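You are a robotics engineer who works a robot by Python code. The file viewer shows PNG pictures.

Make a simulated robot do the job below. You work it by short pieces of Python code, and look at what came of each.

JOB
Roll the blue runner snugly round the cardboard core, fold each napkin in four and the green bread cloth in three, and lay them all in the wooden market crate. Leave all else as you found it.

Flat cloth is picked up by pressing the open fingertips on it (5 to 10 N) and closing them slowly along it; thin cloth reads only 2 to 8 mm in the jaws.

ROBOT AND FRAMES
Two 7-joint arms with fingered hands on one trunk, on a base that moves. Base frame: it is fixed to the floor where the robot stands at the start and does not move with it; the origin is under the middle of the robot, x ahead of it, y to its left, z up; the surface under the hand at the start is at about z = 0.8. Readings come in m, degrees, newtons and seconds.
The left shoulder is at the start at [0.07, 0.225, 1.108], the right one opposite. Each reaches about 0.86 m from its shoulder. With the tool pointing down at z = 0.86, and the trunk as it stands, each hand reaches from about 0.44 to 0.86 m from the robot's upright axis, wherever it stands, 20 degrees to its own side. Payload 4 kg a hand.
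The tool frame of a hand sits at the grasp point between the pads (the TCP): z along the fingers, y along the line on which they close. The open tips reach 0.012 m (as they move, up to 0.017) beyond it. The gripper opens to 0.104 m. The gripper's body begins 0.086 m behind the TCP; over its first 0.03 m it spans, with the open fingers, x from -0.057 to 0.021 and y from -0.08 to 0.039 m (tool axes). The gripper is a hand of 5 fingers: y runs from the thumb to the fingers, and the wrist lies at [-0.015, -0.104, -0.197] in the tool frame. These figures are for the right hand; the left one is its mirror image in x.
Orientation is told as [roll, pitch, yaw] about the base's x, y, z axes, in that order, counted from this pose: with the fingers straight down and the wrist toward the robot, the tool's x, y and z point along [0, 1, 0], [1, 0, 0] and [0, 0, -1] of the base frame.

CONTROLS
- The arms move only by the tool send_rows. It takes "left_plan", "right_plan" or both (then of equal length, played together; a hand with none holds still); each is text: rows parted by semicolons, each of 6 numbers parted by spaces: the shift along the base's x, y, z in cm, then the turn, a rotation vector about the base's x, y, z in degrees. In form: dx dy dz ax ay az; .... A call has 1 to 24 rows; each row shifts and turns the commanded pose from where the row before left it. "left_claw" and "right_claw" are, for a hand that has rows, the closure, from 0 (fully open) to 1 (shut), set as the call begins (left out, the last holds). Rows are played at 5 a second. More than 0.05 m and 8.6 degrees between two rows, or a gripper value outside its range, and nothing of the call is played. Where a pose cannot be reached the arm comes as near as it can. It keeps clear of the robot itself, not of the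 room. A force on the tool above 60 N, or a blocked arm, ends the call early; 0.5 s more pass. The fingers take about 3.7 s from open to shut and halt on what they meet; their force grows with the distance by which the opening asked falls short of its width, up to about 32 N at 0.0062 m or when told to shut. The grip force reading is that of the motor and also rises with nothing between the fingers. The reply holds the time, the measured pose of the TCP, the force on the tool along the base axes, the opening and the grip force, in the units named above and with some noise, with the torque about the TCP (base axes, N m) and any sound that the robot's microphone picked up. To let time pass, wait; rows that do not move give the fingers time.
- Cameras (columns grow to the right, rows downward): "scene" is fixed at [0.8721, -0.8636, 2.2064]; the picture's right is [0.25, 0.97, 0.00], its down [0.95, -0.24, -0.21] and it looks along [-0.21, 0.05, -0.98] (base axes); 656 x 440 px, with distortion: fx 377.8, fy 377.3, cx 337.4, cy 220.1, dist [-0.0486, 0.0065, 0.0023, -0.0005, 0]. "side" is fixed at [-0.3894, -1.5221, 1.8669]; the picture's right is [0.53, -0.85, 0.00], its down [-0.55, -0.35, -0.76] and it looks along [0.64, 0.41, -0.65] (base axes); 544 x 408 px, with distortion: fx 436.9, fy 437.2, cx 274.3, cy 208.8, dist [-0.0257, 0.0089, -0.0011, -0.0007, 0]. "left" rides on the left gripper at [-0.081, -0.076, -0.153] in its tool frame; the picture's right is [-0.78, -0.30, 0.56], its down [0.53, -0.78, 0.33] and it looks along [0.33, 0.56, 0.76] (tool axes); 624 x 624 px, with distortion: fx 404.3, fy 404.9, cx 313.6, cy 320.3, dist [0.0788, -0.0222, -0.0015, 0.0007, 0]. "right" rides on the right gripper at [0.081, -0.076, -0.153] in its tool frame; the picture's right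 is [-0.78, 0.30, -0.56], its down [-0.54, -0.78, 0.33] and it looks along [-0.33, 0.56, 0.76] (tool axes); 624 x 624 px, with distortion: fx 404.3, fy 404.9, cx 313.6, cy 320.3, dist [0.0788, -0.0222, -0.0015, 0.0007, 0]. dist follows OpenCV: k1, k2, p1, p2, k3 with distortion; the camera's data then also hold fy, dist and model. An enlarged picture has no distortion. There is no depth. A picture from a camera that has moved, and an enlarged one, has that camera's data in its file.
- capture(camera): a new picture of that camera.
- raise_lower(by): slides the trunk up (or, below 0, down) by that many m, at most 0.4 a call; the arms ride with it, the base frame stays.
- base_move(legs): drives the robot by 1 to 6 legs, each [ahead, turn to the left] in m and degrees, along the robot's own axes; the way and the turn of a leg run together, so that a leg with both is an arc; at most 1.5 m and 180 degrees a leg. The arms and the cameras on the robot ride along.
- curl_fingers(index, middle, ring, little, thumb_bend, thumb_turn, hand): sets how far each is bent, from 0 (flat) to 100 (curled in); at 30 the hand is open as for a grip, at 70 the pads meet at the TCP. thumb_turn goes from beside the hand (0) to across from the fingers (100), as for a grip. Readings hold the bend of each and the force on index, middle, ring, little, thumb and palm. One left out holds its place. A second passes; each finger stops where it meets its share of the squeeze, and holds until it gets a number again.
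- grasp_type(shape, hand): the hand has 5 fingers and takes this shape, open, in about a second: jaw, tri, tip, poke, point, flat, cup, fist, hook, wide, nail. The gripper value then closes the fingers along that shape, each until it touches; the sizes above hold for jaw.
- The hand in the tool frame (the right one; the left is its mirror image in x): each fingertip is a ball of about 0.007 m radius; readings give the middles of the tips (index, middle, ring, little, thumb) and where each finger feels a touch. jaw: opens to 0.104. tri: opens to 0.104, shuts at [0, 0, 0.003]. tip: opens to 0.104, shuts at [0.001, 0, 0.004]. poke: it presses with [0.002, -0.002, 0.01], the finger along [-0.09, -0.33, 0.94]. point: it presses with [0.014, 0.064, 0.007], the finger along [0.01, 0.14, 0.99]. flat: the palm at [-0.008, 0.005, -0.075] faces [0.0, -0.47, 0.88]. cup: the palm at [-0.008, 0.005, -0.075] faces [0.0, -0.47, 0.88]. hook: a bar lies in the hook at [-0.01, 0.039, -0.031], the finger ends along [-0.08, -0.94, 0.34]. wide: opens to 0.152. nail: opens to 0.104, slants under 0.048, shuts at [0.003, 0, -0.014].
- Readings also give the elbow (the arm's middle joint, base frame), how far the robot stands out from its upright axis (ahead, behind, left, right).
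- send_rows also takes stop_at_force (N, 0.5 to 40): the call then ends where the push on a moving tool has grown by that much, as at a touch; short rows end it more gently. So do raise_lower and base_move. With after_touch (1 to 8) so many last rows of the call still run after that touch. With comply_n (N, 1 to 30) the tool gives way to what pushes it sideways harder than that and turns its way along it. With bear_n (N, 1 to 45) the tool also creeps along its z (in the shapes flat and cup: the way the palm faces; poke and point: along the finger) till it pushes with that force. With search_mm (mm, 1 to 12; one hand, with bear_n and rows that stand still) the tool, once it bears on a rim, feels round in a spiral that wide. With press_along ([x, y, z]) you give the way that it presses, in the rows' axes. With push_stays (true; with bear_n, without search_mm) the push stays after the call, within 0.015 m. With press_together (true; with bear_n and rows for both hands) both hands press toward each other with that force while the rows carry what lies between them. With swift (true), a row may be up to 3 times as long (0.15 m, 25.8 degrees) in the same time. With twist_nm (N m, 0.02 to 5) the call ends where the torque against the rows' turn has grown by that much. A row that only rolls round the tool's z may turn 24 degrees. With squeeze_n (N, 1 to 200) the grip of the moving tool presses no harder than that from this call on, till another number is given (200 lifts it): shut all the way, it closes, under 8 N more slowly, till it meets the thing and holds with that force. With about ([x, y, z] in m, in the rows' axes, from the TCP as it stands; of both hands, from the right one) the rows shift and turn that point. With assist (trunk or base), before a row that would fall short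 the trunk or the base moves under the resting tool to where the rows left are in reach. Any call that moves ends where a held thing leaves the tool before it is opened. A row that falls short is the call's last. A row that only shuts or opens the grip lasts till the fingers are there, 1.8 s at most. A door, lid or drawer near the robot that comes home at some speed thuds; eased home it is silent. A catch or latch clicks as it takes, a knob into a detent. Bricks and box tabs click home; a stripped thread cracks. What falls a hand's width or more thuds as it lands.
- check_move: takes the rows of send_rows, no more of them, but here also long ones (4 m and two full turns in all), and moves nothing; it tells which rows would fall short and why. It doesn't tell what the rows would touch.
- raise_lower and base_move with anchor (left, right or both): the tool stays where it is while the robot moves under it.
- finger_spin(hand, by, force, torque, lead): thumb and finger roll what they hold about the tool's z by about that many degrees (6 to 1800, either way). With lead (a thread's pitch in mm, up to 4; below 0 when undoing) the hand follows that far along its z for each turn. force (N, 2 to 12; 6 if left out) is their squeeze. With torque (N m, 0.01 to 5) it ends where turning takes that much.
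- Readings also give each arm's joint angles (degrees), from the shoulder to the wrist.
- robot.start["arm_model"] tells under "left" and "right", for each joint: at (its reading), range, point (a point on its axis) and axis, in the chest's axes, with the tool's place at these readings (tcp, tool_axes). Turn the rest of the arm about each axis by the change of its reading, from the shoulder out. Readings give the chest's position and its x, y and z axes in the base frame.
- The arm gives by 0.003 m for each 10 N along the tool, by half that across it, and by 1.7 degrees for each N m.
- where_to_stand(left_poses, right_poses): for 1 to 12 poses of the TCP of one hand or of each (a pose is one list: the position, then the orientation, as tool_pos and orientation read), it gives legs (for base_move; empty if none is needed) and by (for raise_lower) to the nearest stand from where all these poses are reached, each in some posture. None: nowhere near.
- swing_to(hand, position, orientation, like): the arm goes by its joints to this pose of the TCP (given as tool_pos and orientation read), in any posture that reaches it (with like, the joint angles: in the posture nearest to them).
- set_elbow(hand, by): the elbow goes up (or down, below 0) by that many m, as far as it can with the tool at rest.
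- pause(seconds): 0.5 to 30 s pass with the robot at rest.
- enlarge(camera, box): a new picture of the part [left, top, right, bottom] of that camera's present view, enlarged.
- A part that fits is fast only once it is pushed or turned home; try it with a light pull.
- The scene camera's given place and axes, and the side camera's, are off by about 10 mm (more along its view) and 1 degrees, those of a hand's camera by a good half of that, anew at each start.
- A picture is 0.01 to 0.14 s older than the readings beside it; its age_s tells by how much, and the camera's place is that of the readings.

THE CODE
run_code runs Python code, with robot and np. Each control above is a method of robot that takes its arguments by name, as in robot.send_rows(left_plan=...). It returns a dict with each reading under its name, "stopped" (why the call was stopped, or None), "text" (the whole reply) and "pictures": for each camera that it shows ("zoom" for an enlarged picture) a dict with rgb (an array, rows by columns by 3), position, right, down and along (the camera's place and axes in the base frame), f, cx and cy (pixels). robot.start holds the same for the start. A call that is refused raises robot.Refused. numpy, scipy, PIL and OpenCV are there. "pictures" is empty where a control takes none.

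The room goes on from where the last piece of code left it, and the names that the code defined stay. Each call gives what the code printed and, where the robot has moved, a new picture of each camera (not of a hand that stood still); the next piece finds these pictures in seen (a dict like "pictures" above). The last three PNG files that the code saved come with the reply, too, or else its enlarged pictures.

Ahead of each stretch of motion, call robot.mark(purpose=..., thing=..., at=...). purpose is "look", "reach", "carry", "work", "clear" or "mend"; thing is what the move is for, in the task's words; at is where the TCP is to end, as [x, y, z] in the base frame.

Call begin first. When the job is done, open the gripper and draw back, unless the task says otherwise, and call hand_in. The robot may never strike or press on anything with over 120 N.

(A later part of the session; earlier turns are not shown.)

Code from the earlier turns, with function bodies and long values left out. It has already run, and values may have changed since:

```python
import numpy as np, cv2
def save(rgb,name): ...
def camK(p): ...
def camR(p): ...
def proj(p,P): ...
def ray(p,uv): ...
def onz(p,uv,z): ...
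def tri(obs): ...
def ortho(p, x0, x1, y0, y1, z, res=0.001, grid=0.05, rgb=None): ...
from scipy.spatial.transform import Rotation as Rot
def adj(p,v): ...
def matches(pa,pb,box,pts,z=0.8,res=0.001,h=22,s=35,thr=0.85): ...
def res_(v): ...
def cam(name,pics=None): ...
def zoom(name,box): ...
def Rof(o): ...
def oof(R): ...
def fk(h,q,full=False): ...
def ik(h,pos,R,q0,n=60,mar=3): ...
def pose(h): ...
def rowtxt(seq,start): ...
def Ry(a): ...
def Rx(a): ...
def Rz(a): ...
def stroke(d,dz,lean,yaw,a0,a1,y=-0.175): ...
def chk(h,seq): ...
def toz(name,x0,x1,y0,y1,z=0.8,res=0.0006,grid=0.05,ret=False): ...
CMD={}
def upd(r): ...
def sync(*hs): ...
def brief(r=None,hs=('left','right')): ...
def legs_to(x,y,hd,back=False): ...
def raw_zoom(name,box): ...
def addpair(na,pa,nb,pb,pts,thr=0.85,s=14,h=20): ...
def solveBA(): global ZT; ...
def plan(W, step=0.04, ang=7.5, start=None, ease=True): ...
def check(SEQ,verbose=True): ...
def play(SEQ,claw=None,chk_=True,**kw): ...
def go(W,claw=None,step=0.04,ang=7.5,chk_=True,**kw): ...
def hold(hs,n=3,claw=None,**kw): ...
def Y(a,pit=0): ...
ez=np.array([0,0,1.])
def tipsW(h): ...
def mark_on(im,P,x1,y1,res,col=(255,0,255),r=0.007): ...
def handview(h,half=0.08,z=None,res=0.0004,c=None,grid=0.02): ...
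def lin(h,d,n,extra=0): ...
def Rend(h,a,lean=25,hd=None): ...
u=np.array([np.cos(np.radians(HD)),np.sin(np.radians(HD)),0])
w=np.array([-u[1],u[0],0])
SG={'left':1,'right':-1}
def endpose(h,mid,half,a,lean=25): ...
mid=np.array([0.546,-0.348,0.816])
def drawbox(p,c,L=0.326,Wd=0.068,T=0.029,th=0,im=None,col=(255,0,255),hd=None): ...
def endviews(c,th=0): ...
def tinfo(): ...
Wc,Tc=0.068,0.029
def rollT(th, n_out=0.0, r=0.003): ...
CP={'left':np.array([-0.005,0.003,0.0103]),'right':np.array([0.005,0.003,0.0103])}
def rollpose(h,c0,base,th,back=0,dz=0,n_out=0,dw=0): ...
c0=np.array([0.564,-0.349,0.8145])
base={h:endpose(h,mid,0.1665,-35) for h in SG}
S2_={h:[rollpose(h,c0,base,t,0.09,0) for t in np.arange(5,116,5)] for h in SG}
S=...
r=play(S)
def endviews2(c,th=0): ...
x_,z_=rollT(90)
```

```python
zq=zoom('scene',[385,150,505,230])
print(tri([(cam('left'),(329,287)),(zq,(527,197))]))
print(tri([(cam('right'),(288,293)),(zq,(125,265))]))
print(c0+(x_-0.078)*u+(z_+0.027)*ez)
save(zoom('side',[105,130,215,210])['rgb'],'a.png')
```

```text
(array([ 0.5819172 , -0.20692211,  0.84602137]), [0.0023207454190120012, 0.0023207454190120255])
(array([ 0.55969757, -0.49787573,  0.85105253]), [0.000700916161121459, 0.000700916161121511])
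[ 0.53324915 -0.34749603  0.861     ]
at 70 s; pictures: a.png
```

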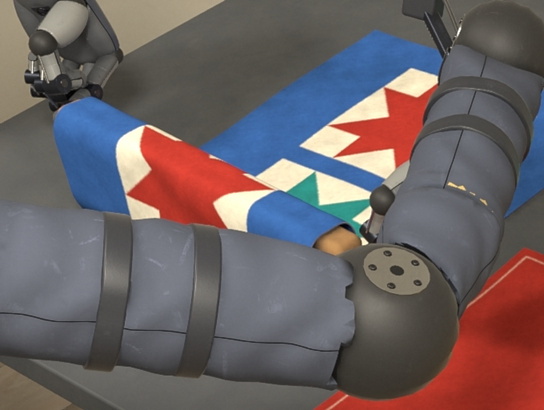

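```python
def Qw(th): return Rot.from_rotvec(np.radians(th)*w).as_matrix()
def cpath(th,off,n_out=0):
    x,z=rollT(th,n_out); return x*u+z*ez+Qw(th)@(off*u)
CPa={'left':np.array([-0.006,-0.005,0.007]),'right':np.array([0.005,0.0036,0.010])}
OFF={'left':-0.019,'right':-0.012}; BK={'left':0.094,'right':0.087}
robot.mark(purpose='work',thing='blue runner round the cardboard core',at=[0.58,-0.52,0.83])
S={}
for h in SG:
    seq=[rollpose(h,c0,base,t,BK[h]+db,dz) for t,db,dz in [(93,-0.008,0.024),(98,-0.005,0.017),(104,-0.002,0.010),(110,0,0.004),(115,0,0.0)]]
    p,R=seq[-1]; k0=p+R@CPa[h]
    for i,(t,a) in enumerate([(121,79),(127,76),(133,72),(139,67),(145,62),(151,57),(157,52),(163,47),(168,42),(172,38)]):
        f=(t-115)/57
        k=k0+cpath(t,OFF[h])-cpath(115,OFF[h])+0.008*f*u+(0.002*f-0.0005)*ez+SG[h]*w*min(0.003,0.0015*(i+1))
        Rn=Rend(h,a); seq.append((k-Rn@CPa[h],Rn))
    S[h]=seq
print([np.round(S[h][-1][0],3) for h in SG])
r=play(S); brief(r); tinfo()
x_,z_=rollT(172); save(endviews2(c0+(x_-0.09+0.008)*u+(z_+0.002)*ez,172),'a.png')
save(zoom('scene',[385,150,505,230])['rgb'],'b.png')
```

```text
[array([ 0.601, -0.178,  0.826]), array([ 0.581, -0.522,  0.83 ])]
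l pos [0.6025, -0.1767, 0.826] ori [-25.2, 38.1, -3.0] F [1.9, 4.7, -1.0] open 0.0 grip 0.2 ff [3.6, 0.0, 0.0, 0.0, 0.1, 0.1]
r pos [0.5811, -0.5231, 0.8298] ori [24.8, 37.8, -2.9] F [1.1, -3.0, -0.5] open 0.0 grip 0.1 ff [3.6, 0.1, 0.0, 0.0, 0.0, 0.0]
   left_touch : [[-0.0068, -0.0081, 0.0059], None, None, None, None]
   right_touch : [[0.0061, 0.0003, 0.0074], None, None, None, None]
   left joints allow a turn about the tool's z of : [90.0, -90.0]
   right joints allow a turn about the tool's z of : [90.0, -20.0]
left f [3.6, 0.0, 0.0, 0.0, 0.1, 0.1] tip [-0.0038, -0.0089, -0.0008] touchW [ 0.5942 -0.1849  0.8291]
right f [3.6, 0.1, 0.0, 0.0, 0.0, 0.0] tip [0.0028, -0.0021, 0.0018] touchW [ 0.5792 -0.5144  0.8263]
at 73 s; pictures: scene, right, left, side, a.png, b.png
```

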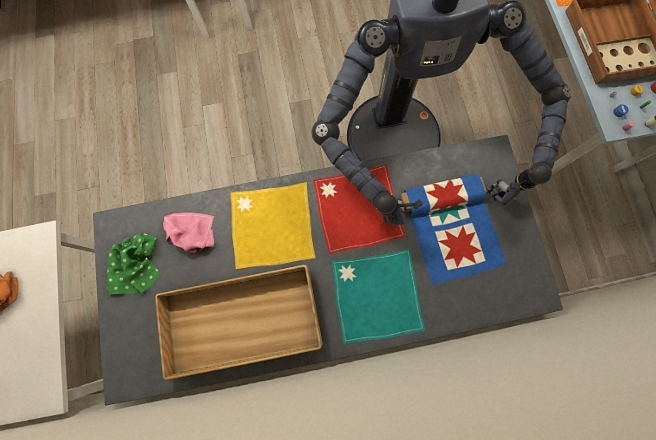

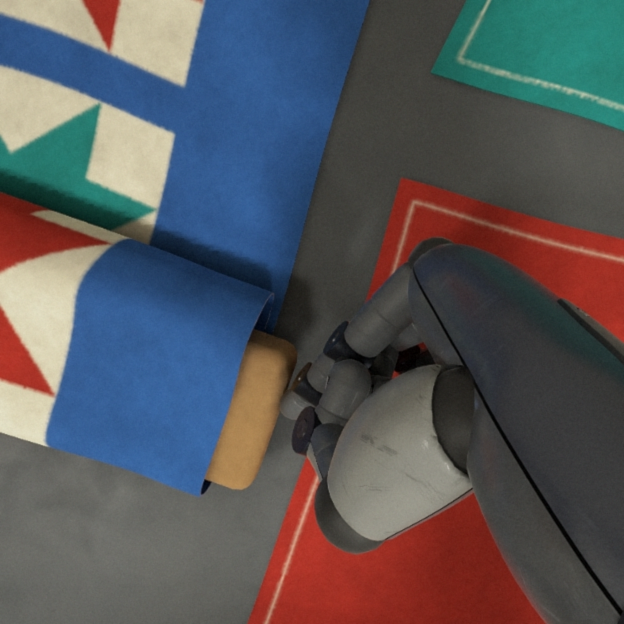

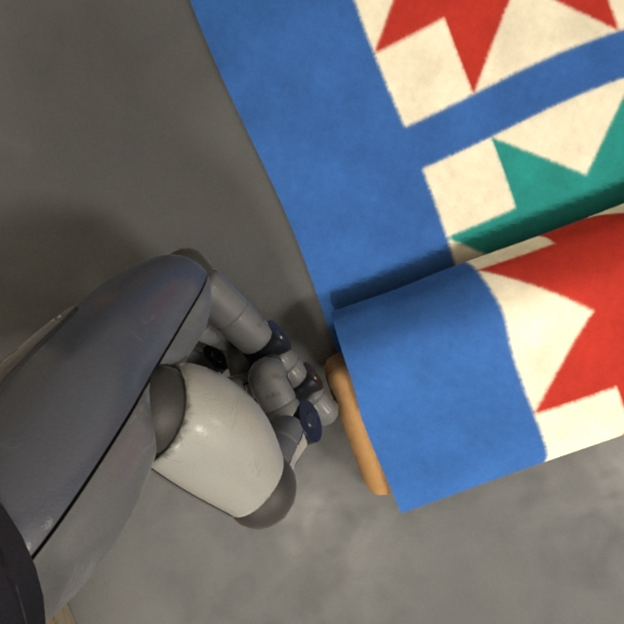

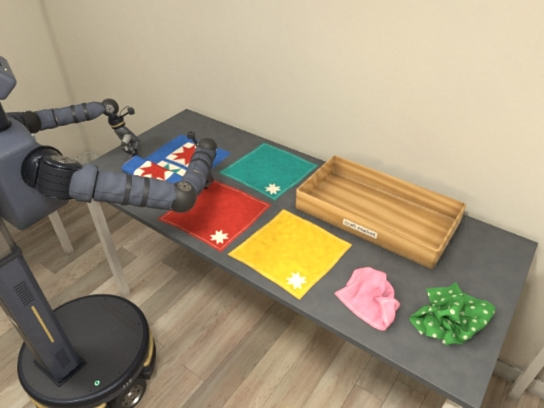

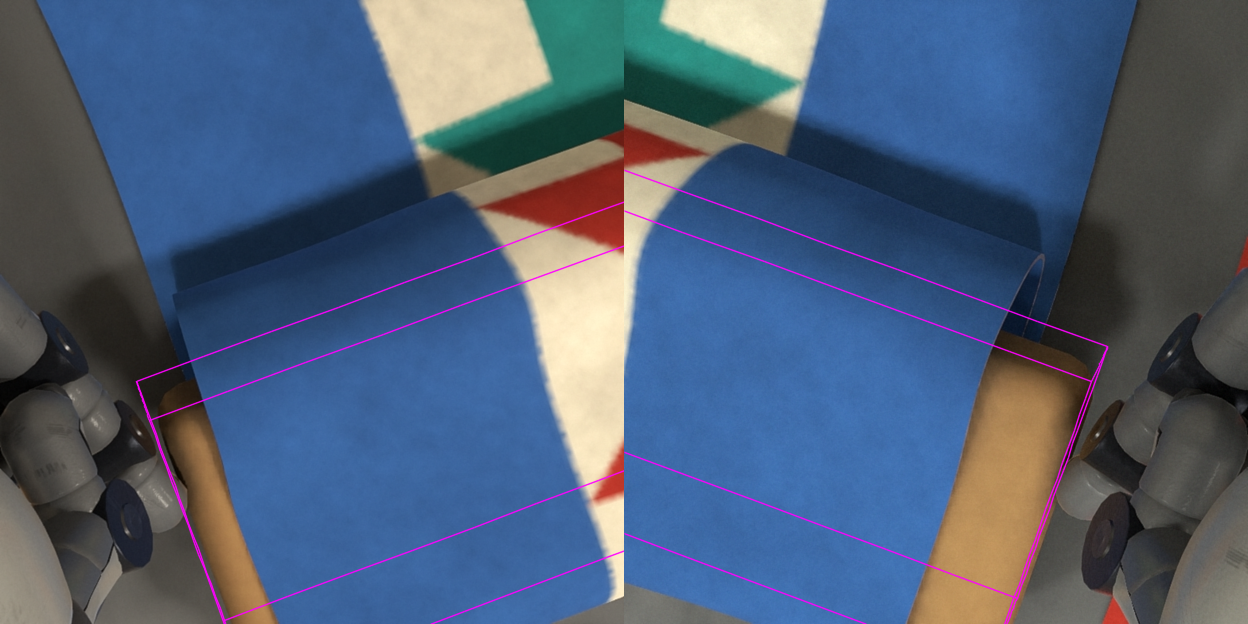

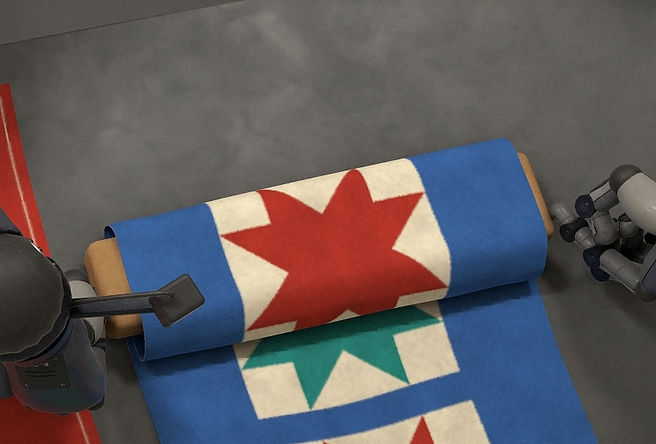

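```python
robot.mark(purpose='work',thing='blue runner round the cardboard core',at=[0.48,-0.52,0.826])
S={}
for h in SG:
    p,R=CMD[h]; k=p+R@CPa[h]; seq=[]
    dz={'left':-0.006,'right':-0.005}[h]
    for f,g,a in [(0.02,0.6,36),(0.1,1,33),(0.25,1,29),(0.42,1,25),(0.6,1,21),(0.78,1,17),(0.92,1,13),(1,1,10)]:
        Rn=Rend(h,a); seq.append((k-0.105*f*np.array([1,0,0])+g*dz*ez-SG[h]*w*0.0005-Rn@CPa[h],Rn))
    S[h]=seq
r=play(S); brief(r); tinfo()
W={}
for h in SG:
    p,R=CMD[h]; k=p+R@CP[h]
    W[h]=[(p+SG[h]*w*0.012,R),(k+SG[h]*w*0.018-0.03*u+0.008*ez-Rend(h,-35)@CP[h],Rend(h,-35))]
r=go(W); brief(r)
save(toz('scene',0.38,0.84,-0.56,-0.12,z=0.83,res=0.0006,grid=0.02),'b.png')
HD=-1.5
save(endviews2(np.array([0.472,-0.35,0.819]),0),'a.png')
```

```text
l pos [0.4971, -0.1769, 0.8227] ori [-24.7, 9.7, -2.8] F [1.5, 3.1, -1.3] open 0.0 grip 0.0 ff [3.8, 0.0, 0.1, 0.0, 0.0, 0.0]
r pos [0.473, -0.5227, 0.8246] ori [24.8, 9.6, -3.0] F [0.5, -4.2, -1.5] open 0.0 grip 0.1 ff [4.0, 0.1, 0.0, 0.0, 0.0, 0.0]
   left_touch : [[-0.0067, -0.0058, 0.0072], None, None, None, None]
   right_touch : [[0.0065, 0.0006, 0.0065], None, None, None, None]
   left joints allow a turn about the tool's z of : [30.0, -110.0]
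   right joints allow a turn about the tool's z of : [320.0, -20.0]
left f [3.8, 0.0, 0.1, 0.0, 0.0, 0.0] tip [-0.0039, -0.0073, -0.0006] touchW [ 0.4903 -0.1857  0.82  ]
right f [4.0, 0.1, 0.0, 0.0, 0.0, 0.0] tip [0.0028, -0.0021, 0.0018] touchW [ 0.4735 -0.5141  0.8214]
l pos [0.4627, -0.1593, 0.8279] ori [-24.9, -34.9, -3.2] F [0.0, -0.5, 1.6] open 0.0 grip 0.0 ff [0.0, 0.0, 0.1, 0.0, 0.0, 0.1]
r pos [0.4366, -0.5379, 0.8291] ori [25.0, -35.3, -2.8] F [-0.4, 0.2, 0.9] open 0.0 grip 0.1 ff [0.0, 0.1, 0.0, 0.0, 0.0, 0.0]
   left joints allow a turn about the tool's z of : [60.0, -120.0]
   right joints allow a turn about the tool's z of : [30.0, -60.0]
at 78 s; pictures: scene, right, left, side, b.png, a.png
```

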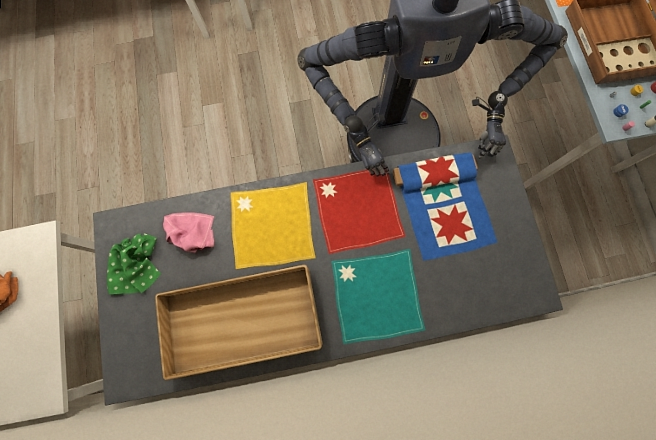

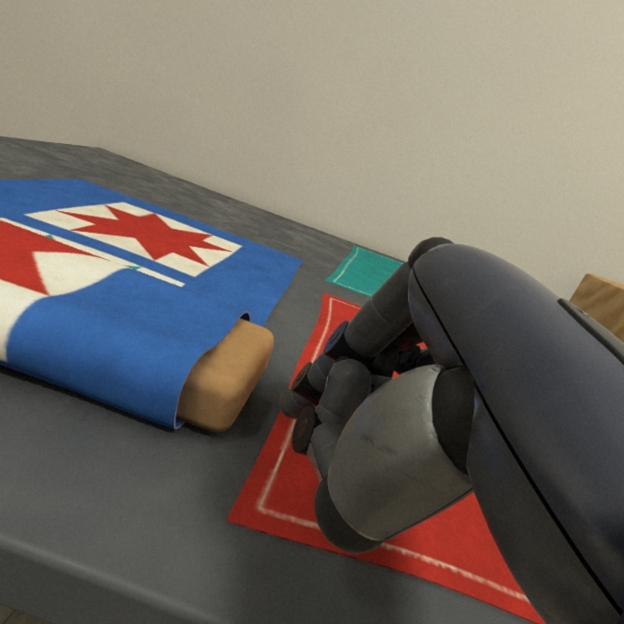

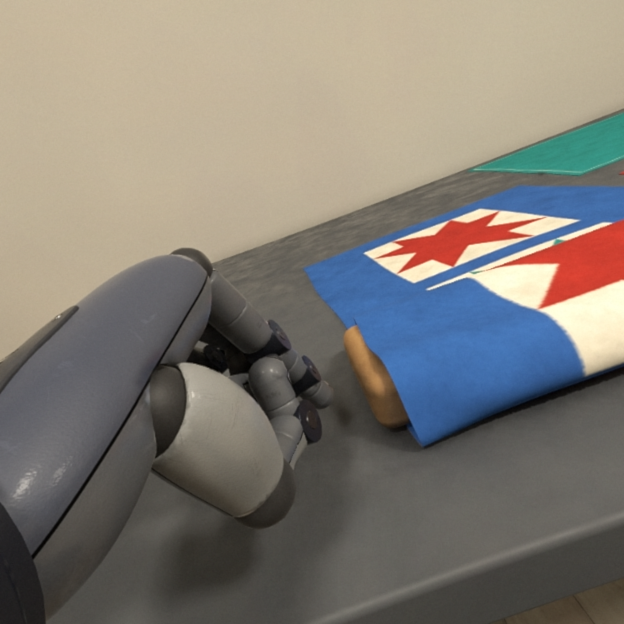

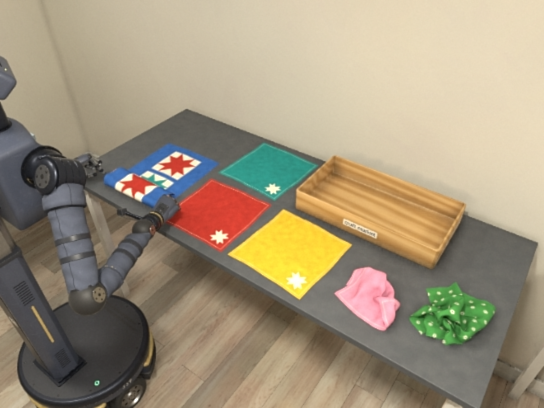

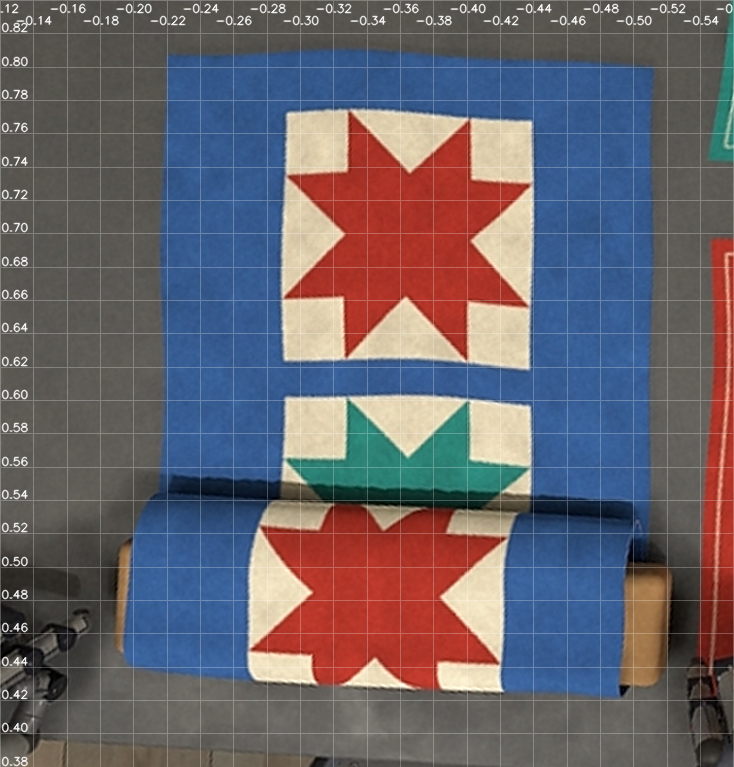

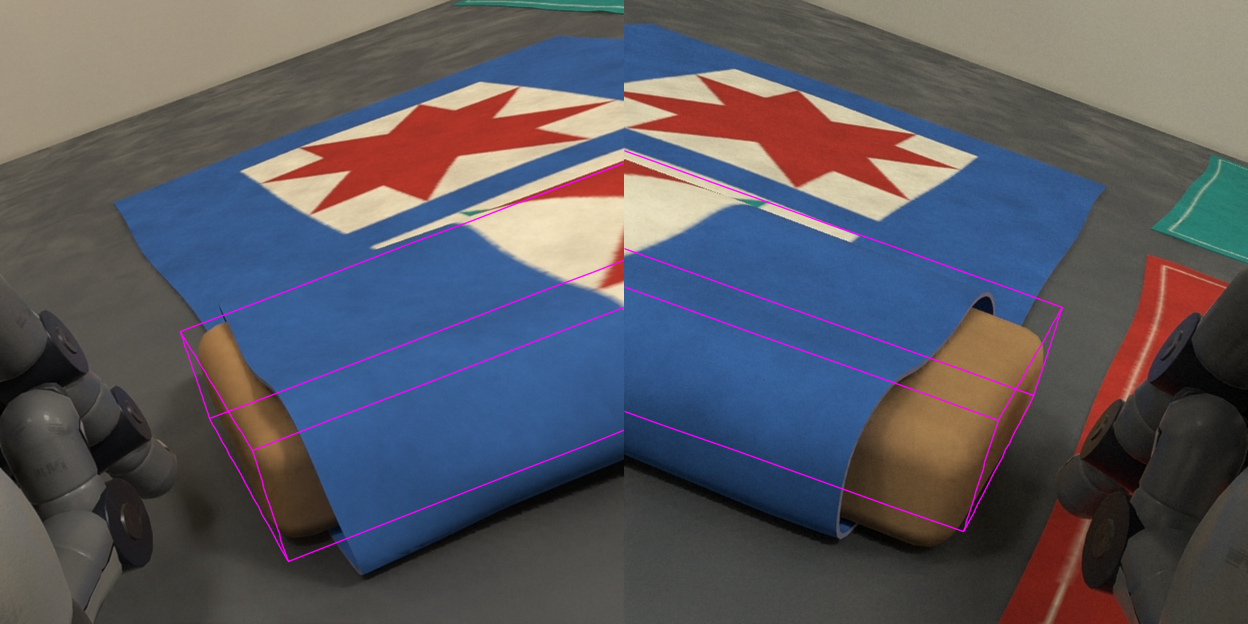

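```python
import time,shutil,importlib.util,os
print(shutil.which('gcc'),shutil.which('cc'),importlib.util.find_spec('numba') is not None,importlib.util.find_spec('matplotlib') is not None,os.cpu_count())
save(zoom('side',[100,150,180,210])['rgb'],'a.png')
save(zoom('scene',[385,150,435,200])['rgb'],'b.png')
```

```text
None None False False 2
at 78 s; pictures: a.png, b.png
```

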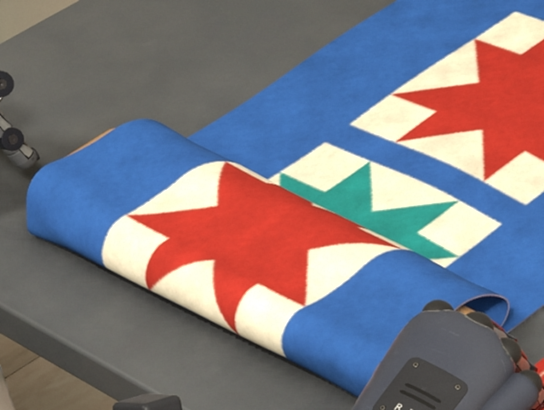

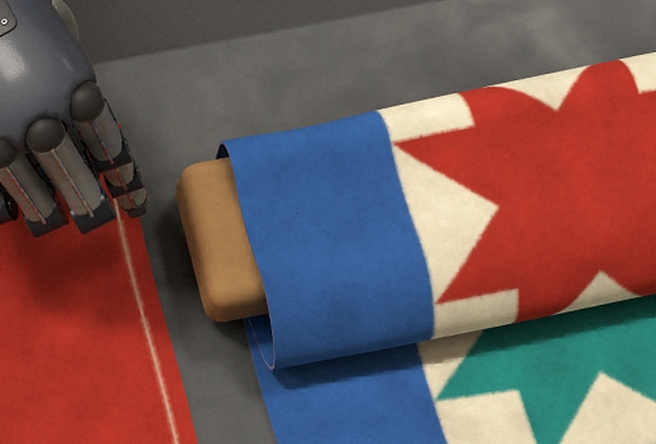

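```python
def simroll(X0,prog,T,lg=0.016,mu_t=0.45,mu_c=0.7,mu_s=0.6,snap=(),dt=3e-4,th_=0.003,MW=50.):
    X=X0.copy();N=len(X);ds=0.573/(N-1);V=np.zeros_like(X);g=9.81
    ks=3e6;kc=1.2e6;kb=g*lg**3/ds**2*ds/ds  # per unit particle mass
    kb=g/ds*lg**3/ds
    a,b,r=Wc/2-0.006,Tc/2-0.006,0.006
    ft=np.zeros(N);fc=np.zeros(2*N-1);fs=np.zeros((N,N-1))
    I,J=np.meshgrid(np.arange(N),np.arange(N-1),indexing='ij');far=(J>I+1)|(J<I-2)
    cx,th,zmin=prog(0);cz=Tc/2+0.0062 if th%180==0 else 0.05;cvz=0;out=[];snap=list(snap);cand=None
    for it in range(int(T/dt)+1):
        t=it*dt;cx2,th2,zmin=prog(t);cvx=(cx2-cx)/dt;om=np.radians(th2-th)/dt;cx,th=cx2,th2
        F=np.zeros_like(X);F[:,1]-=g;F-=3*V
        E=X[1:]-X[:-1];L=np.hypot(E[:,0],E[:,1]);Tn=E/L[:,None];Nn=np.c_[-Tn[:,1],Tn[:,0]]
        dV=V[1:]-V[:-1];f=(ks*(L-ds)+400*(dV*Tn).sum(1))[:,None]*Tn;F[:-1]+=f;F[1:]-=f
        sn=Tn[:-1,0]*Tn[1:,1]-Tn[:-1,1]*Tn[1:,0];wv=(dV*Nn).sum(1)/L
        M=np.r_[0,kb*(sn+0.01*(wv[1:]-wv[:-1])),0];f=((M[1:]-M[:-1])/L)[:,None]*Nn;F[1:]+=f;F[:-1]-=f
        n=np.maximum(0,kc*(th_/2-X[:,1])-300*V[:,1]*(X[:,1]<th_/2));ft=np.clip(ft-kc*.5*V[:,0]*dt,-mu_t*n,mu_t*n);F[:,1]+=n;F[:,0]+=ft-np.clip(200*V[:,0],-.1*n,.1*n)
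        P=np.r_[X,(X[1:]+X[:-1])/2];PV=np.r_[V,(V[1:]+V[:-1])/2];c,s=np.cos(np.radians(th)),np.sin(np.radians(th))
        D=P-[cx,cz];q=np.c_[c*D[:,0]-s*D[:,1],s*D[:,0]+c*D[:,1]];e=q-np.clip(q,[-a,-b],[a,b]);d=np.hypot(e[:,0],e[:,1])+1e-9
        nn=np.c_[c*e[:,0]+s*e[:,1],-s*e[:,0]+c*e[:,1]]/d[:,None];tt=np.c_[-nn[:,1],nn[:,0]]
        rv=PV-np.c_[cvx+om*D[:,1],cvz-om*D[:,0]];pen=r+th_/2-d
        n=np.maximum(0,kc*.6*pen-200*(rv*nn).sum(1))*(pen>0);fc=np.clip(fc-kc*.3*(rv*tt).sum(1)*dt,-mu_c*n,mu_c*n)
        f=n[:,None]*nn+fc[:,None]*tt;F+=f[:N];F[1:]+=f[N:]/2;F[:-1]+=f[N:]/2
        cvz+=dt*(-g-f[:,1].sum()/MW-20*cvz);cz+=cvz*dt
        if cz<zmin: cz=zmin;cvz=max(cvz,0)
        if it%20==0:
            Mi=(X[1:]+X[:-1])/2;cand=np.nonzero(far&(np.hypot(X[:,None,0]-Mi[None,:,0],X[:,None,1]-Mi[None,:,1])<ds*0.6+0.006))
        i,j=cand
        if len(i):
            al=np.clip(((X[i]-X[j])*Tn[j]).sum(1)/L[j],0,1);e=X[i]-X[j]-al[:,None]*E[j];d=np.hypot(e[:,0],e[:,1])+1e-9;nn=e/d[:,None];tt=np.c_[-nn[:,1],nn[:,0]]
            rv=V[i]-V[j]-al[:,None]*dV[j];pen=th_-d;n=np.maximum(0,kc*.4*pen-150*(rv*nn).sum(1))*(pen>0)
            z=np.clip(fs[i,j]-kc*.2*(rv*tt).sum(1)*dt,-mu_s*n,mu_s*n);fs[i,j]=z;f=n[:,None]*nn+z[:,None]*tt
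            for k in (0,1): F[:,k]+=np.bincount(i,f[:,k],N)-np.bincount(j,f[:,k]*(1-al),N)-np.bincount(j+1,f[:,k]*al,N)
        V+=F*dt;X+=V*dt
        if snap and t>=snap[0]-dt: out.append((X.copy(),cx,cz,th));snap.pop(0)
    return out
def drawsim(rows):
    ims=[]
    for out in rows:
        row=[]
        for X,cx,cz,th in out:
            im=np.full((150,210,3),255,np.uint8);m=lambda P:np.round(np.c_[(P[:,0]-cx)*1300+90,140-P[:,1]*1300]).astype(np.int32)
            c,s=np.cos(np.radians(th)),np.sin(np.radians(th));q=np.array([[-1,-1],[1,-1],[1,1],[-1,1]])*[Wc/2-.002,Tc/2-.002]
            cv2.fillPoly(im,[m(np.c_[cx+c*q[:,0]+s*q[:,1],cz-s*q[:,0]+c*q[:,1]])],(210,160,100));cv2.polylines(im,[m(X)],False,(0,0,200),1,cv2.LINE_AA)
            cv2.circle(im,tuple(int(v) for v in m(X[:1])[0]),2,(255,0,0),-1);cv2.putText(im,'%d'%th,(2,12),0,0.4,(0,0,0));row.append(im)
        ims.append(np.hstack(row))
    wmax=max(i.shape[1] for i in ims);return np.vstack([np.pad(i,((0,0),(0,wmax-i.shape[1]),(0,0))) for i in ims])
def chain(pts,N=49):
    pts=np.array(pts,float);s=np.r_[0,np.cumsum(np.linalg.norm(np.diff(pts,axis=0),axis=1))];t=np.linspace(0,0.573,N)
    return np.c_[np.interp(t,s,pts[:,0]),np.interp(t,s,pts[:,1])]
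arc_=lambda cx,cz,r,a0,a1:[(cx+r*np.cos(a),cz+r*np.sin(a)) for a in np.radians(np.linspace(a0,a1,9))]
X0=chain([(-0.003,0.0045)]+arc_(0.046,0.0213,0.0168,-90,90)+arc_(-0.028,0.0198,0.0183,90,270)+[(0.6,0.0015)])
def flips(n_out=0.004,per=1.6):
    def prog(t):
        k=max(0,t-0.3)/per;i=int(k);f=min(1,(k-i)/0.9);th=180*f
        return i*rollT(180,n_out,0.006)[0]+rollT(th,n_out,0.006)[0],180+180*i+th,0
    return prog
t0=time.time()
sn=[0.3]+[0.3+1.6*i+f for i in range(3) for f in (0.72,1.6)]
rows=[simroll(X0,flips(),5.11,snap=sn[1:],lg=lg) for lg in (0.012,0.018)]
save(drawsim(rows),'a.png');print(time.time()-t0)
```

```text
6.835611820220947
at 78 s; pictures: a.png
```

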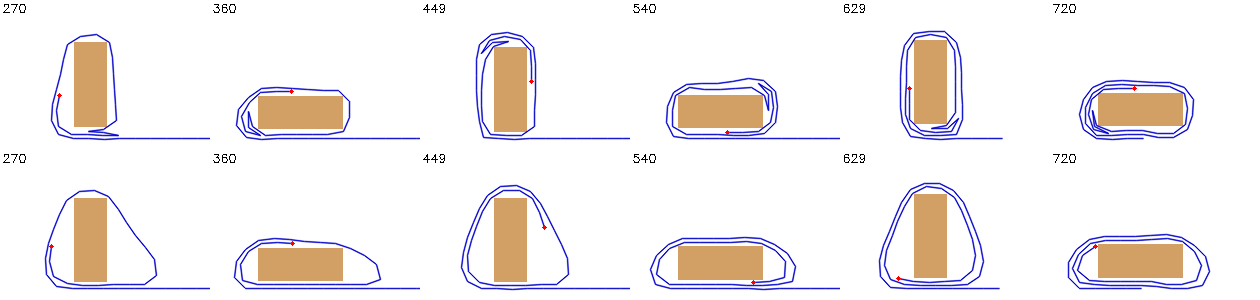

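```python
sync()
def sethd(a):
    global HD,u,w
    HD=a;u=np.array([np.cos(np.radians(HD)),np.sin(np.radians(HD)),0]); w=np.array([-u[1],u[0],0])
sethd(-2.8)
def kpose(h,k,half,a):
    R=Rend(h,a); return (k+SG[h]*half*w-R@CP[h],R)
# half = 0.163 at touch; 2 N per mm less
c0=np.array([0.472,-0.3515,0.818])
robot.mark(purpose='mend',thing='blue runner round the cardboard core',at=list(kpose('right',c0,0.16,-20)[0]))
r=go({h:[kpose(h,c0,0.171,-20),kpose(h,c0,0.160,-20)] for h in SG},step=0.006); brief(r); tinfo()
save(endviews2(c0,0),'a.png')
```

```text
l pos [0.4755, -0.1785, 0.823] ori [-24.4, -20.4, -2.6] F [0.9, 8.1, 1.8] open 0.0 grip 0.0 ff [7.9, 0.0, 0.1, 0.0, 0.1, 0.1]
r pos [0.4592, -0.523, 0.8242] ori [24.6, -19.9, -2.9] F [-1.3, -7.7, 0.8] open 0.0 grip 0.0 ff [7.8, 0.0, 0.0, 0.0, 0.1, 0.0]
   left_touch : [[-0.0046, 0.0026, 0.0091], None, None, None, None]
   right_touch : [[0.0056, 0.0007, 0.0091], None, None, None, None]
   left joints allow a turn about the tool's z of : [300.0, -80.0]
   right joints allow a turn about the tool's z of : [20.0, -30.0]
left f [7.9, 0.0, 0.1, 0.0, 0.1, 0.1] tip [-0.0019, 0.0009, 0.0022] touchW [ 0.4798 -0.1867  0.8179]
right f [7.8, 0.0, 0.0, 0.0, 0.1, 0.0] tip [0.0028, -0.0021, 0.0018] touchW [ 0.4623 -0.5143  0.8189]
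at 80 s; pictures: scene, right, left, side, a.png
```

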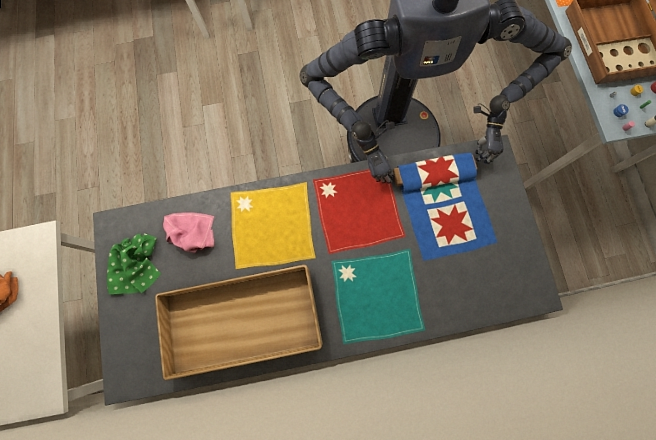

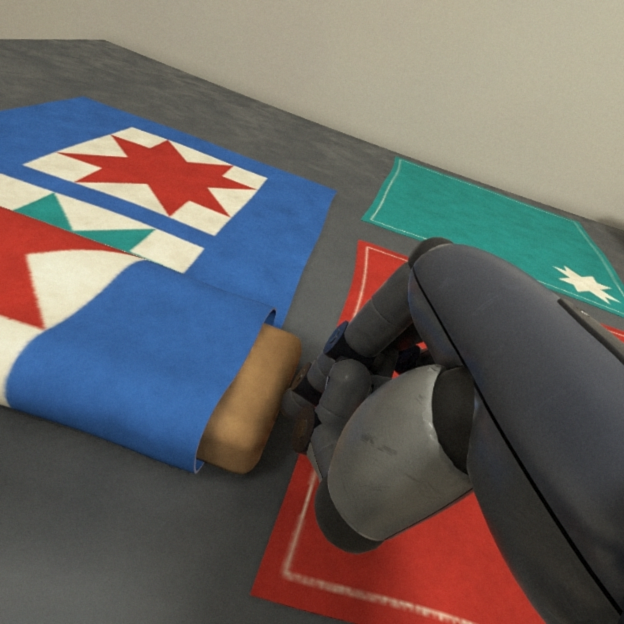

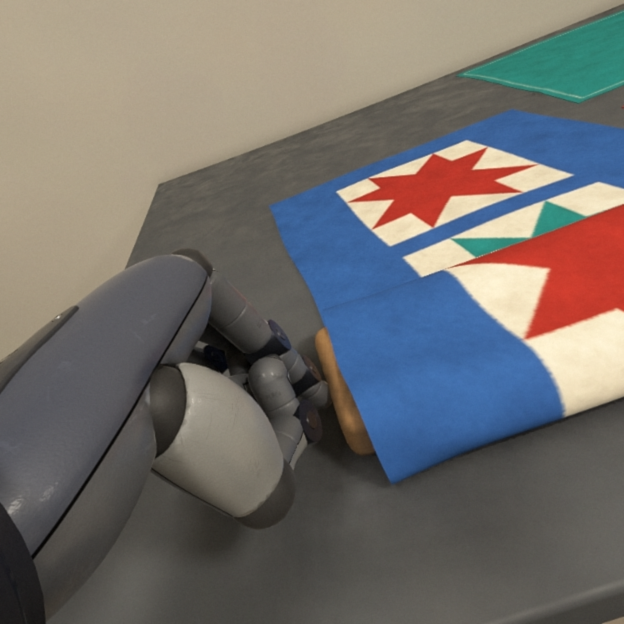

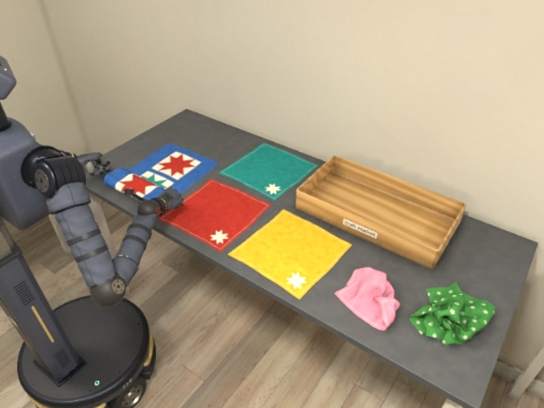

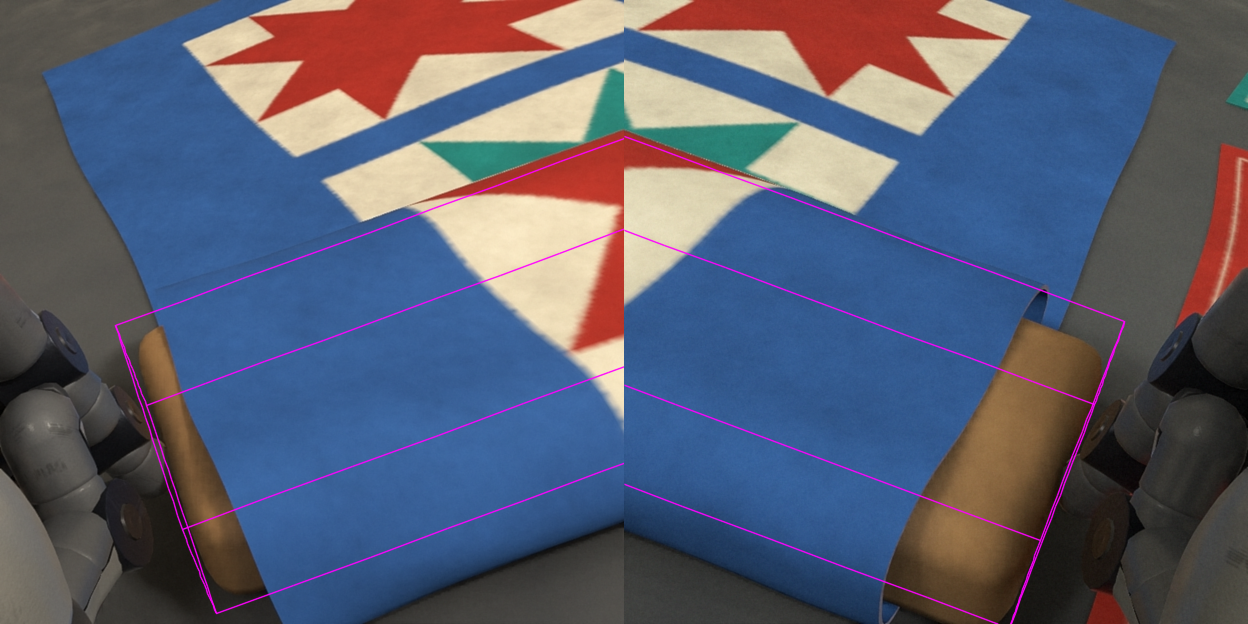

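```python
b0=toz('scene',0.38,0.84,-0.56,-0.30,z=0.815,res=0.0006,grid=0.02)
S={h:[kpose(h,c0-0.0015*ez-d*u,0.160,-20) for d in (0,0.003,0.007,0.012,0.017,0.021)] for h in SG}
r=play(S); brief(r); tinfo()
b1=toz('scene',0.38,0.84,-0.56,-0.30,z=0.815,res=0.0006,grid=0.02)
save(np.hstack([b0,b1]),'a.png')
```

```text
l pos [0.4551, -0.1781, 0.8226] ori [-24.4, -20.5, -2.5] F [2.5, 7.3, 2.1] open 0.0 grip 0.1 ff [9.3, 0.0, 0.1, 0.1, 0.0, 0.0]
r pos [0.4391, -0.5223, 0.8233] ori [24.6, -20.1, -3.0] F [1.3, -9.2, 2.8] open 0.0 grip 0.1 ff [8.8, 0.1, 0.0, 0.0, 0.0, 0.0]
   left_touch : [[-0.005, 0.0038, 0.0096], None, None, None, None]
   right_touch : [[0.0045, 0.0087, 0.011], None, None, None, None]
   left joints allow a turn about the tool's z of : [300.0, -90.0]
   right joints allow a turn about the tool's z of : [20.0, -30.0]
left f [9.3, 0.0, 0.1, 0.1, 0.0, 0.0] tip [-0.0019, 0.0009, 0.0022] touchW [ 0.4606 -0.1869  0.8177]
right f [8.8, 0.1, 0.0, 0.0, 0.0, 0.0] tip [0.0018, 0.0066, 0.0047] touchW [ 0.4505 -0.5142  0.8187]
at 81 s; pictures: scene, right, left, side, a.png
```

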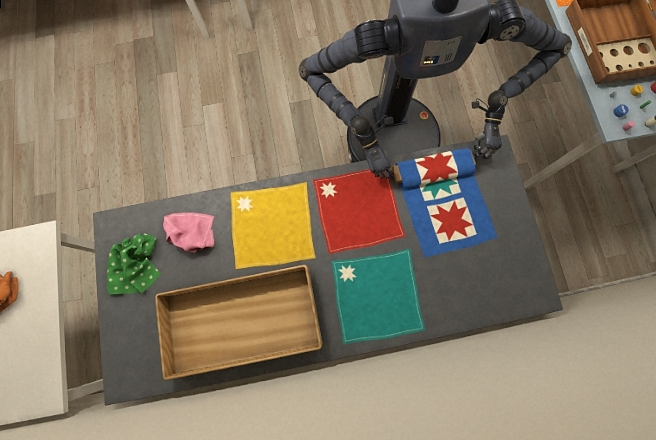

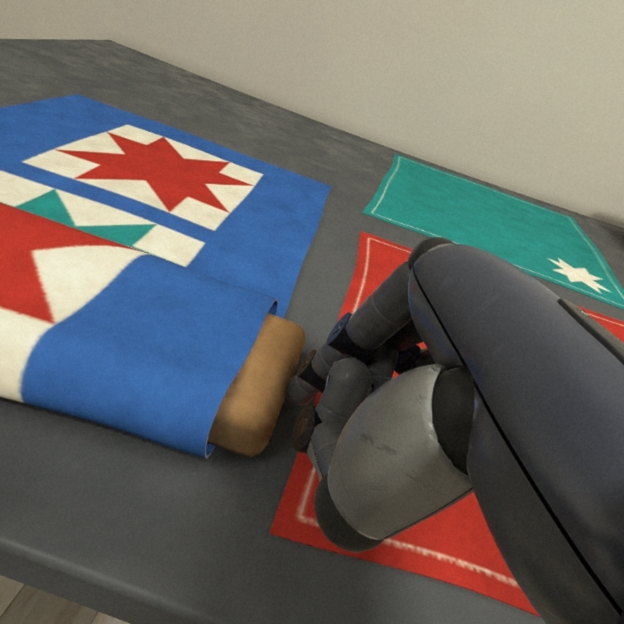

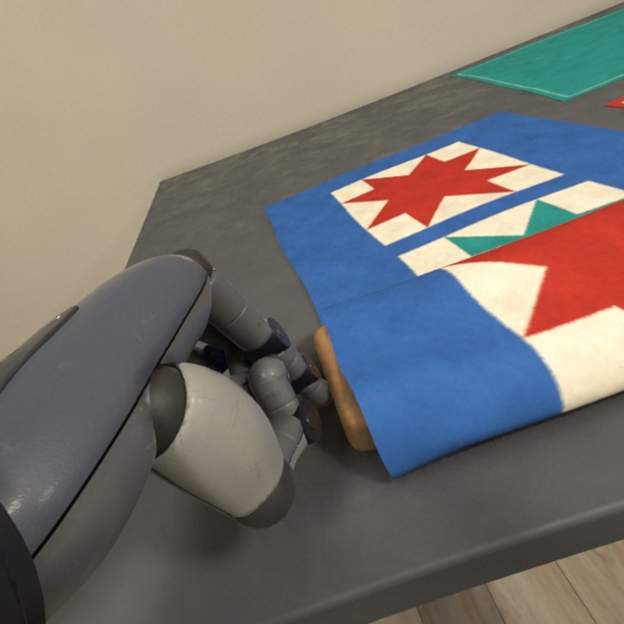

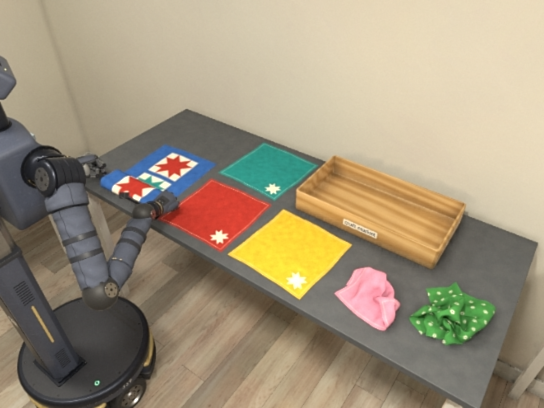

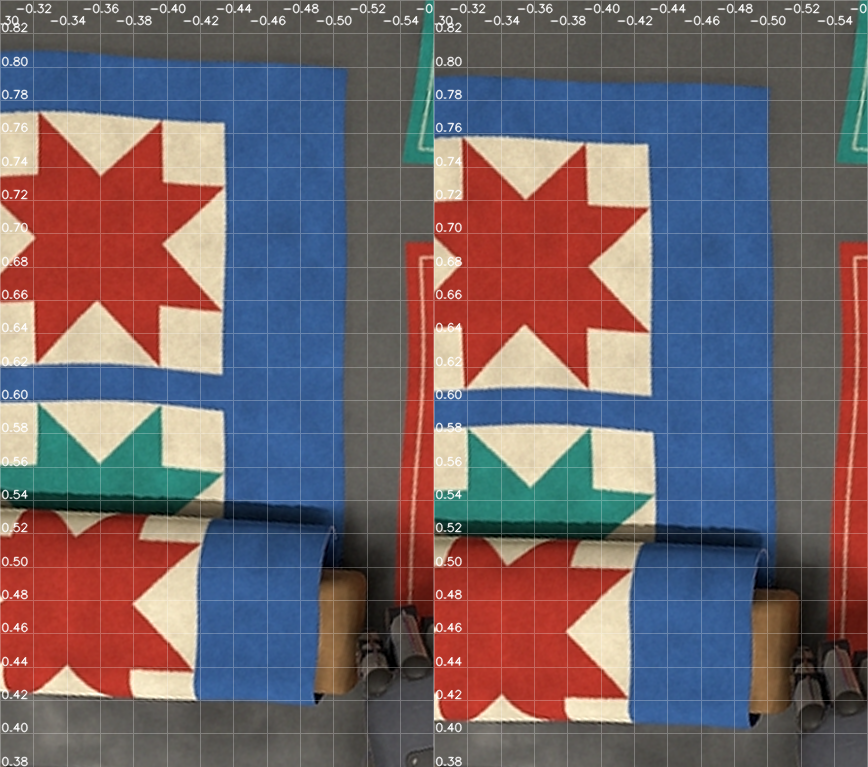

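```python
robot.mark(purpose='mend',thing='blue runner round the cardboard core',at=[0.485,-0.361,0.844])
Rs=Y(-2,30); Rt_=Y(60,-15)
pL,RL=CMD['left'];pR,RR=CMD['right']
W={'left':[(pL+0.010*w+0.002*ez,RL),(pL+0.012*w+0.05*ez+0.01*u,Rend('left',-10)),(np.array([0.50,-0.30,0.915]),Y(-2,20))],
   'right':[(pR-0.010*w+0.002*ez,RR),(pR-0.012*w+0.05*ez+0.02*u,Rend('right',-20)),(np.array([0.66,-0.42,0.88]),Y(45,-15))]}
r=go(W)
r=upd(robot.grasp_type(shape='jaw',hand='left'))
r=go({'left':[(np.array([0.492,-0.361,0.885]),Rs),(np.array([0.487,-0.361,0.8445]),Rs)],'right':[(np.array([0.70,-0.352,0.84]),Rt_),(np.array([0.70,-0.352,0.815]),Rt_)]},claw={'left':0.0})
brief(r); print(np.round(tipsW('left'),3),np.round(tipsW('right')[0],3))
save(toz('scene',0.38,0.84,-0.56,-0.14,z=0.815,res=0.0006,grid=0.02),'a.png')
```

```text
l pos [0.4868, -0.3608, 0.8443] ori [0.3, 29.7, -1.9] F [1.6, 1.1, 0.2] open 0.0967 grip 0.0 ff [0.0, 0.1, 0.0, 0.0, 0.1, 0.0]
r pos [0.7001, -0.352, 0.8149] ori [0.2, -14.8, 59.9] F [-0.2, 0.4, -0.8] open 0.0 grip 0.1 ff [0.0, 0.0, 0.0, 0.1, 0.0, 0.1]
   left joints allow a turn about the tool's z of : [150.0, -70.0]
   right joints allow a turn about the tool's z of : [80.0, -40.0]
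[[ 0.536 -0.369  0.813]
 [ 0.537 -0.352  0.812]
 [ 0.539 -0.334  0.815]
 [ 0.547 -0.32   0.832]
 [ 0.434 -0.36   0.871]] [ 0.698 -0.351  0.812]
at 87 s; pictures: scene, right, left, side, a.png
```

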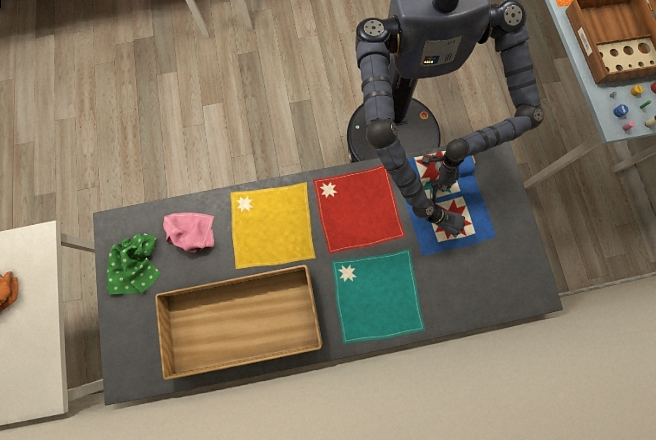

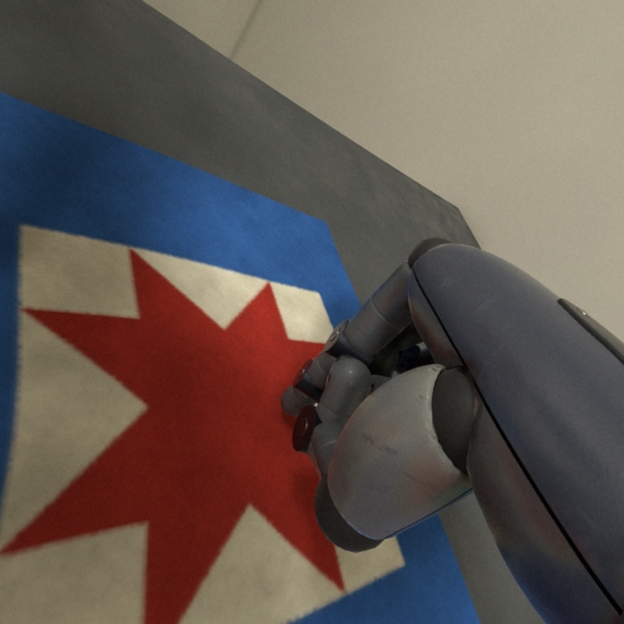

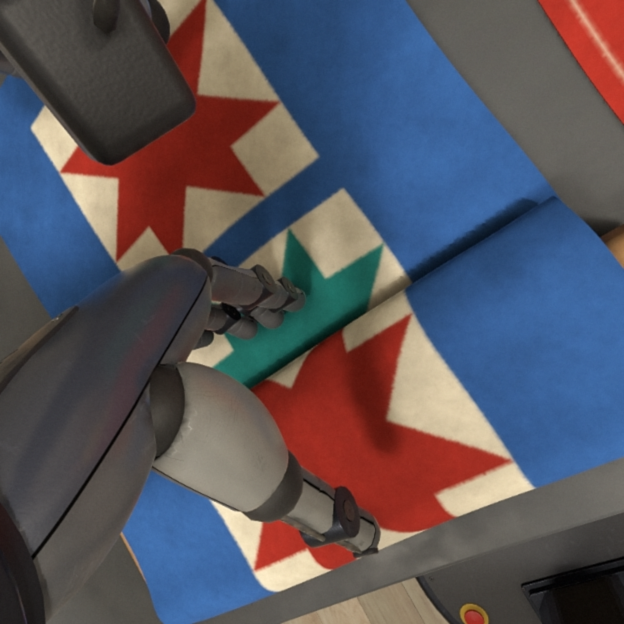

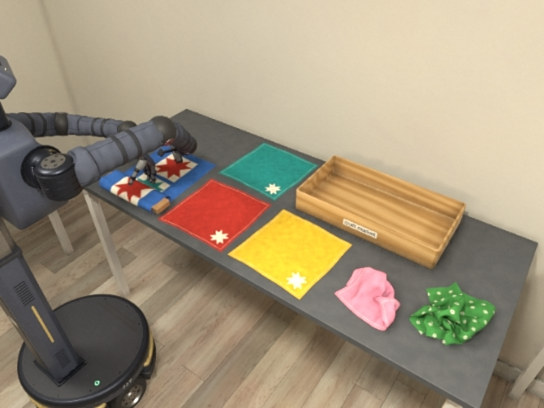

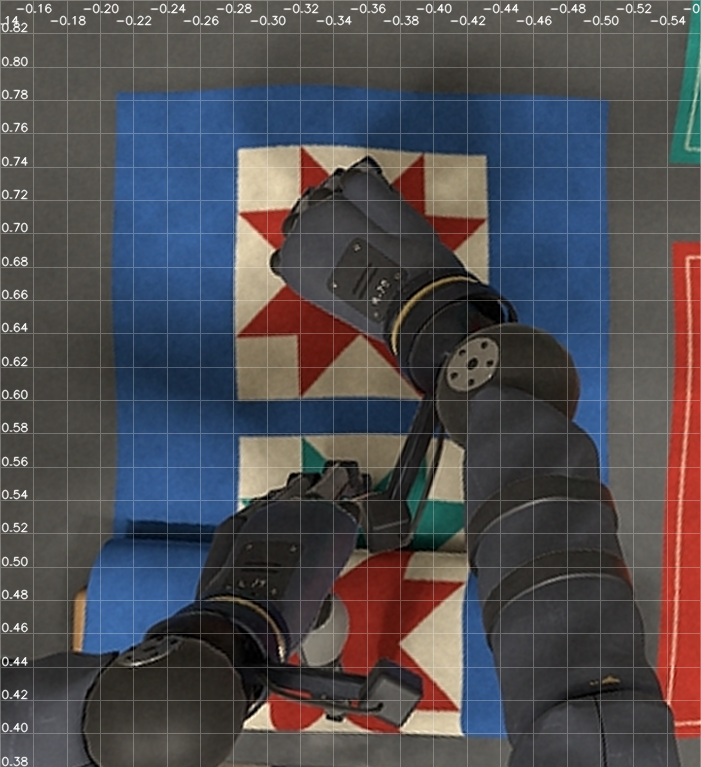

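```python
robot.mark(purpose='mend',thing='blue runner round the cardboard core',at=[0.785,-0.352,0.811])
r=go({'right':[(np.array([0.70,-0.352,0.8115]),Rt_)]})
r=play({'right':lin('right',[0,0,0],3)+lin('right',[0.06,0,0],10)},bear_n=5); brief(r); print(np.round(tipsW('left'),3),np.round(tipsW('right')[0],3))
save(toz('scene',0.38,0.88,-0.56,-0.14,z=0.815,res=0.0006,grid=0.02),'a.png')
save(zoom('side',[95,145,195,220])['rgb'],'b.png')
```

```text
l pos [0.4867, -0.3606, 0.845] ori [0.2, 29.5, -1.9] F [3.1, 1.4, 0.2] open 0.0967 grip 0.1 ff [0.0, 0.1, 0.0, 0.0, 0.1, 0.0]
r pos [0.7592, -0.3511, 0.8098] ori [0.3, -14.9, 60.2] F [-3.6, -0.7, 4.6] open 0.0 grip 0.0 ff [0.1, 0.1, 0.1, 0.0, 0.0, 0.1]
   right joints allow a turn about the tool's z of : [110.0, 0.0]
[[ 0.536 -0.368  0.814]
 [ 0.537 -0.351  0.812]
 [ 0.539 -0.334  0.816]
 [ 0.547 -0.319  0.833]
 [ 0.434 -0.36   0.872]] [ 0.757 -0.35   0.807]
at 91 s; pictures: scene, right, side, a.png, b.png
```

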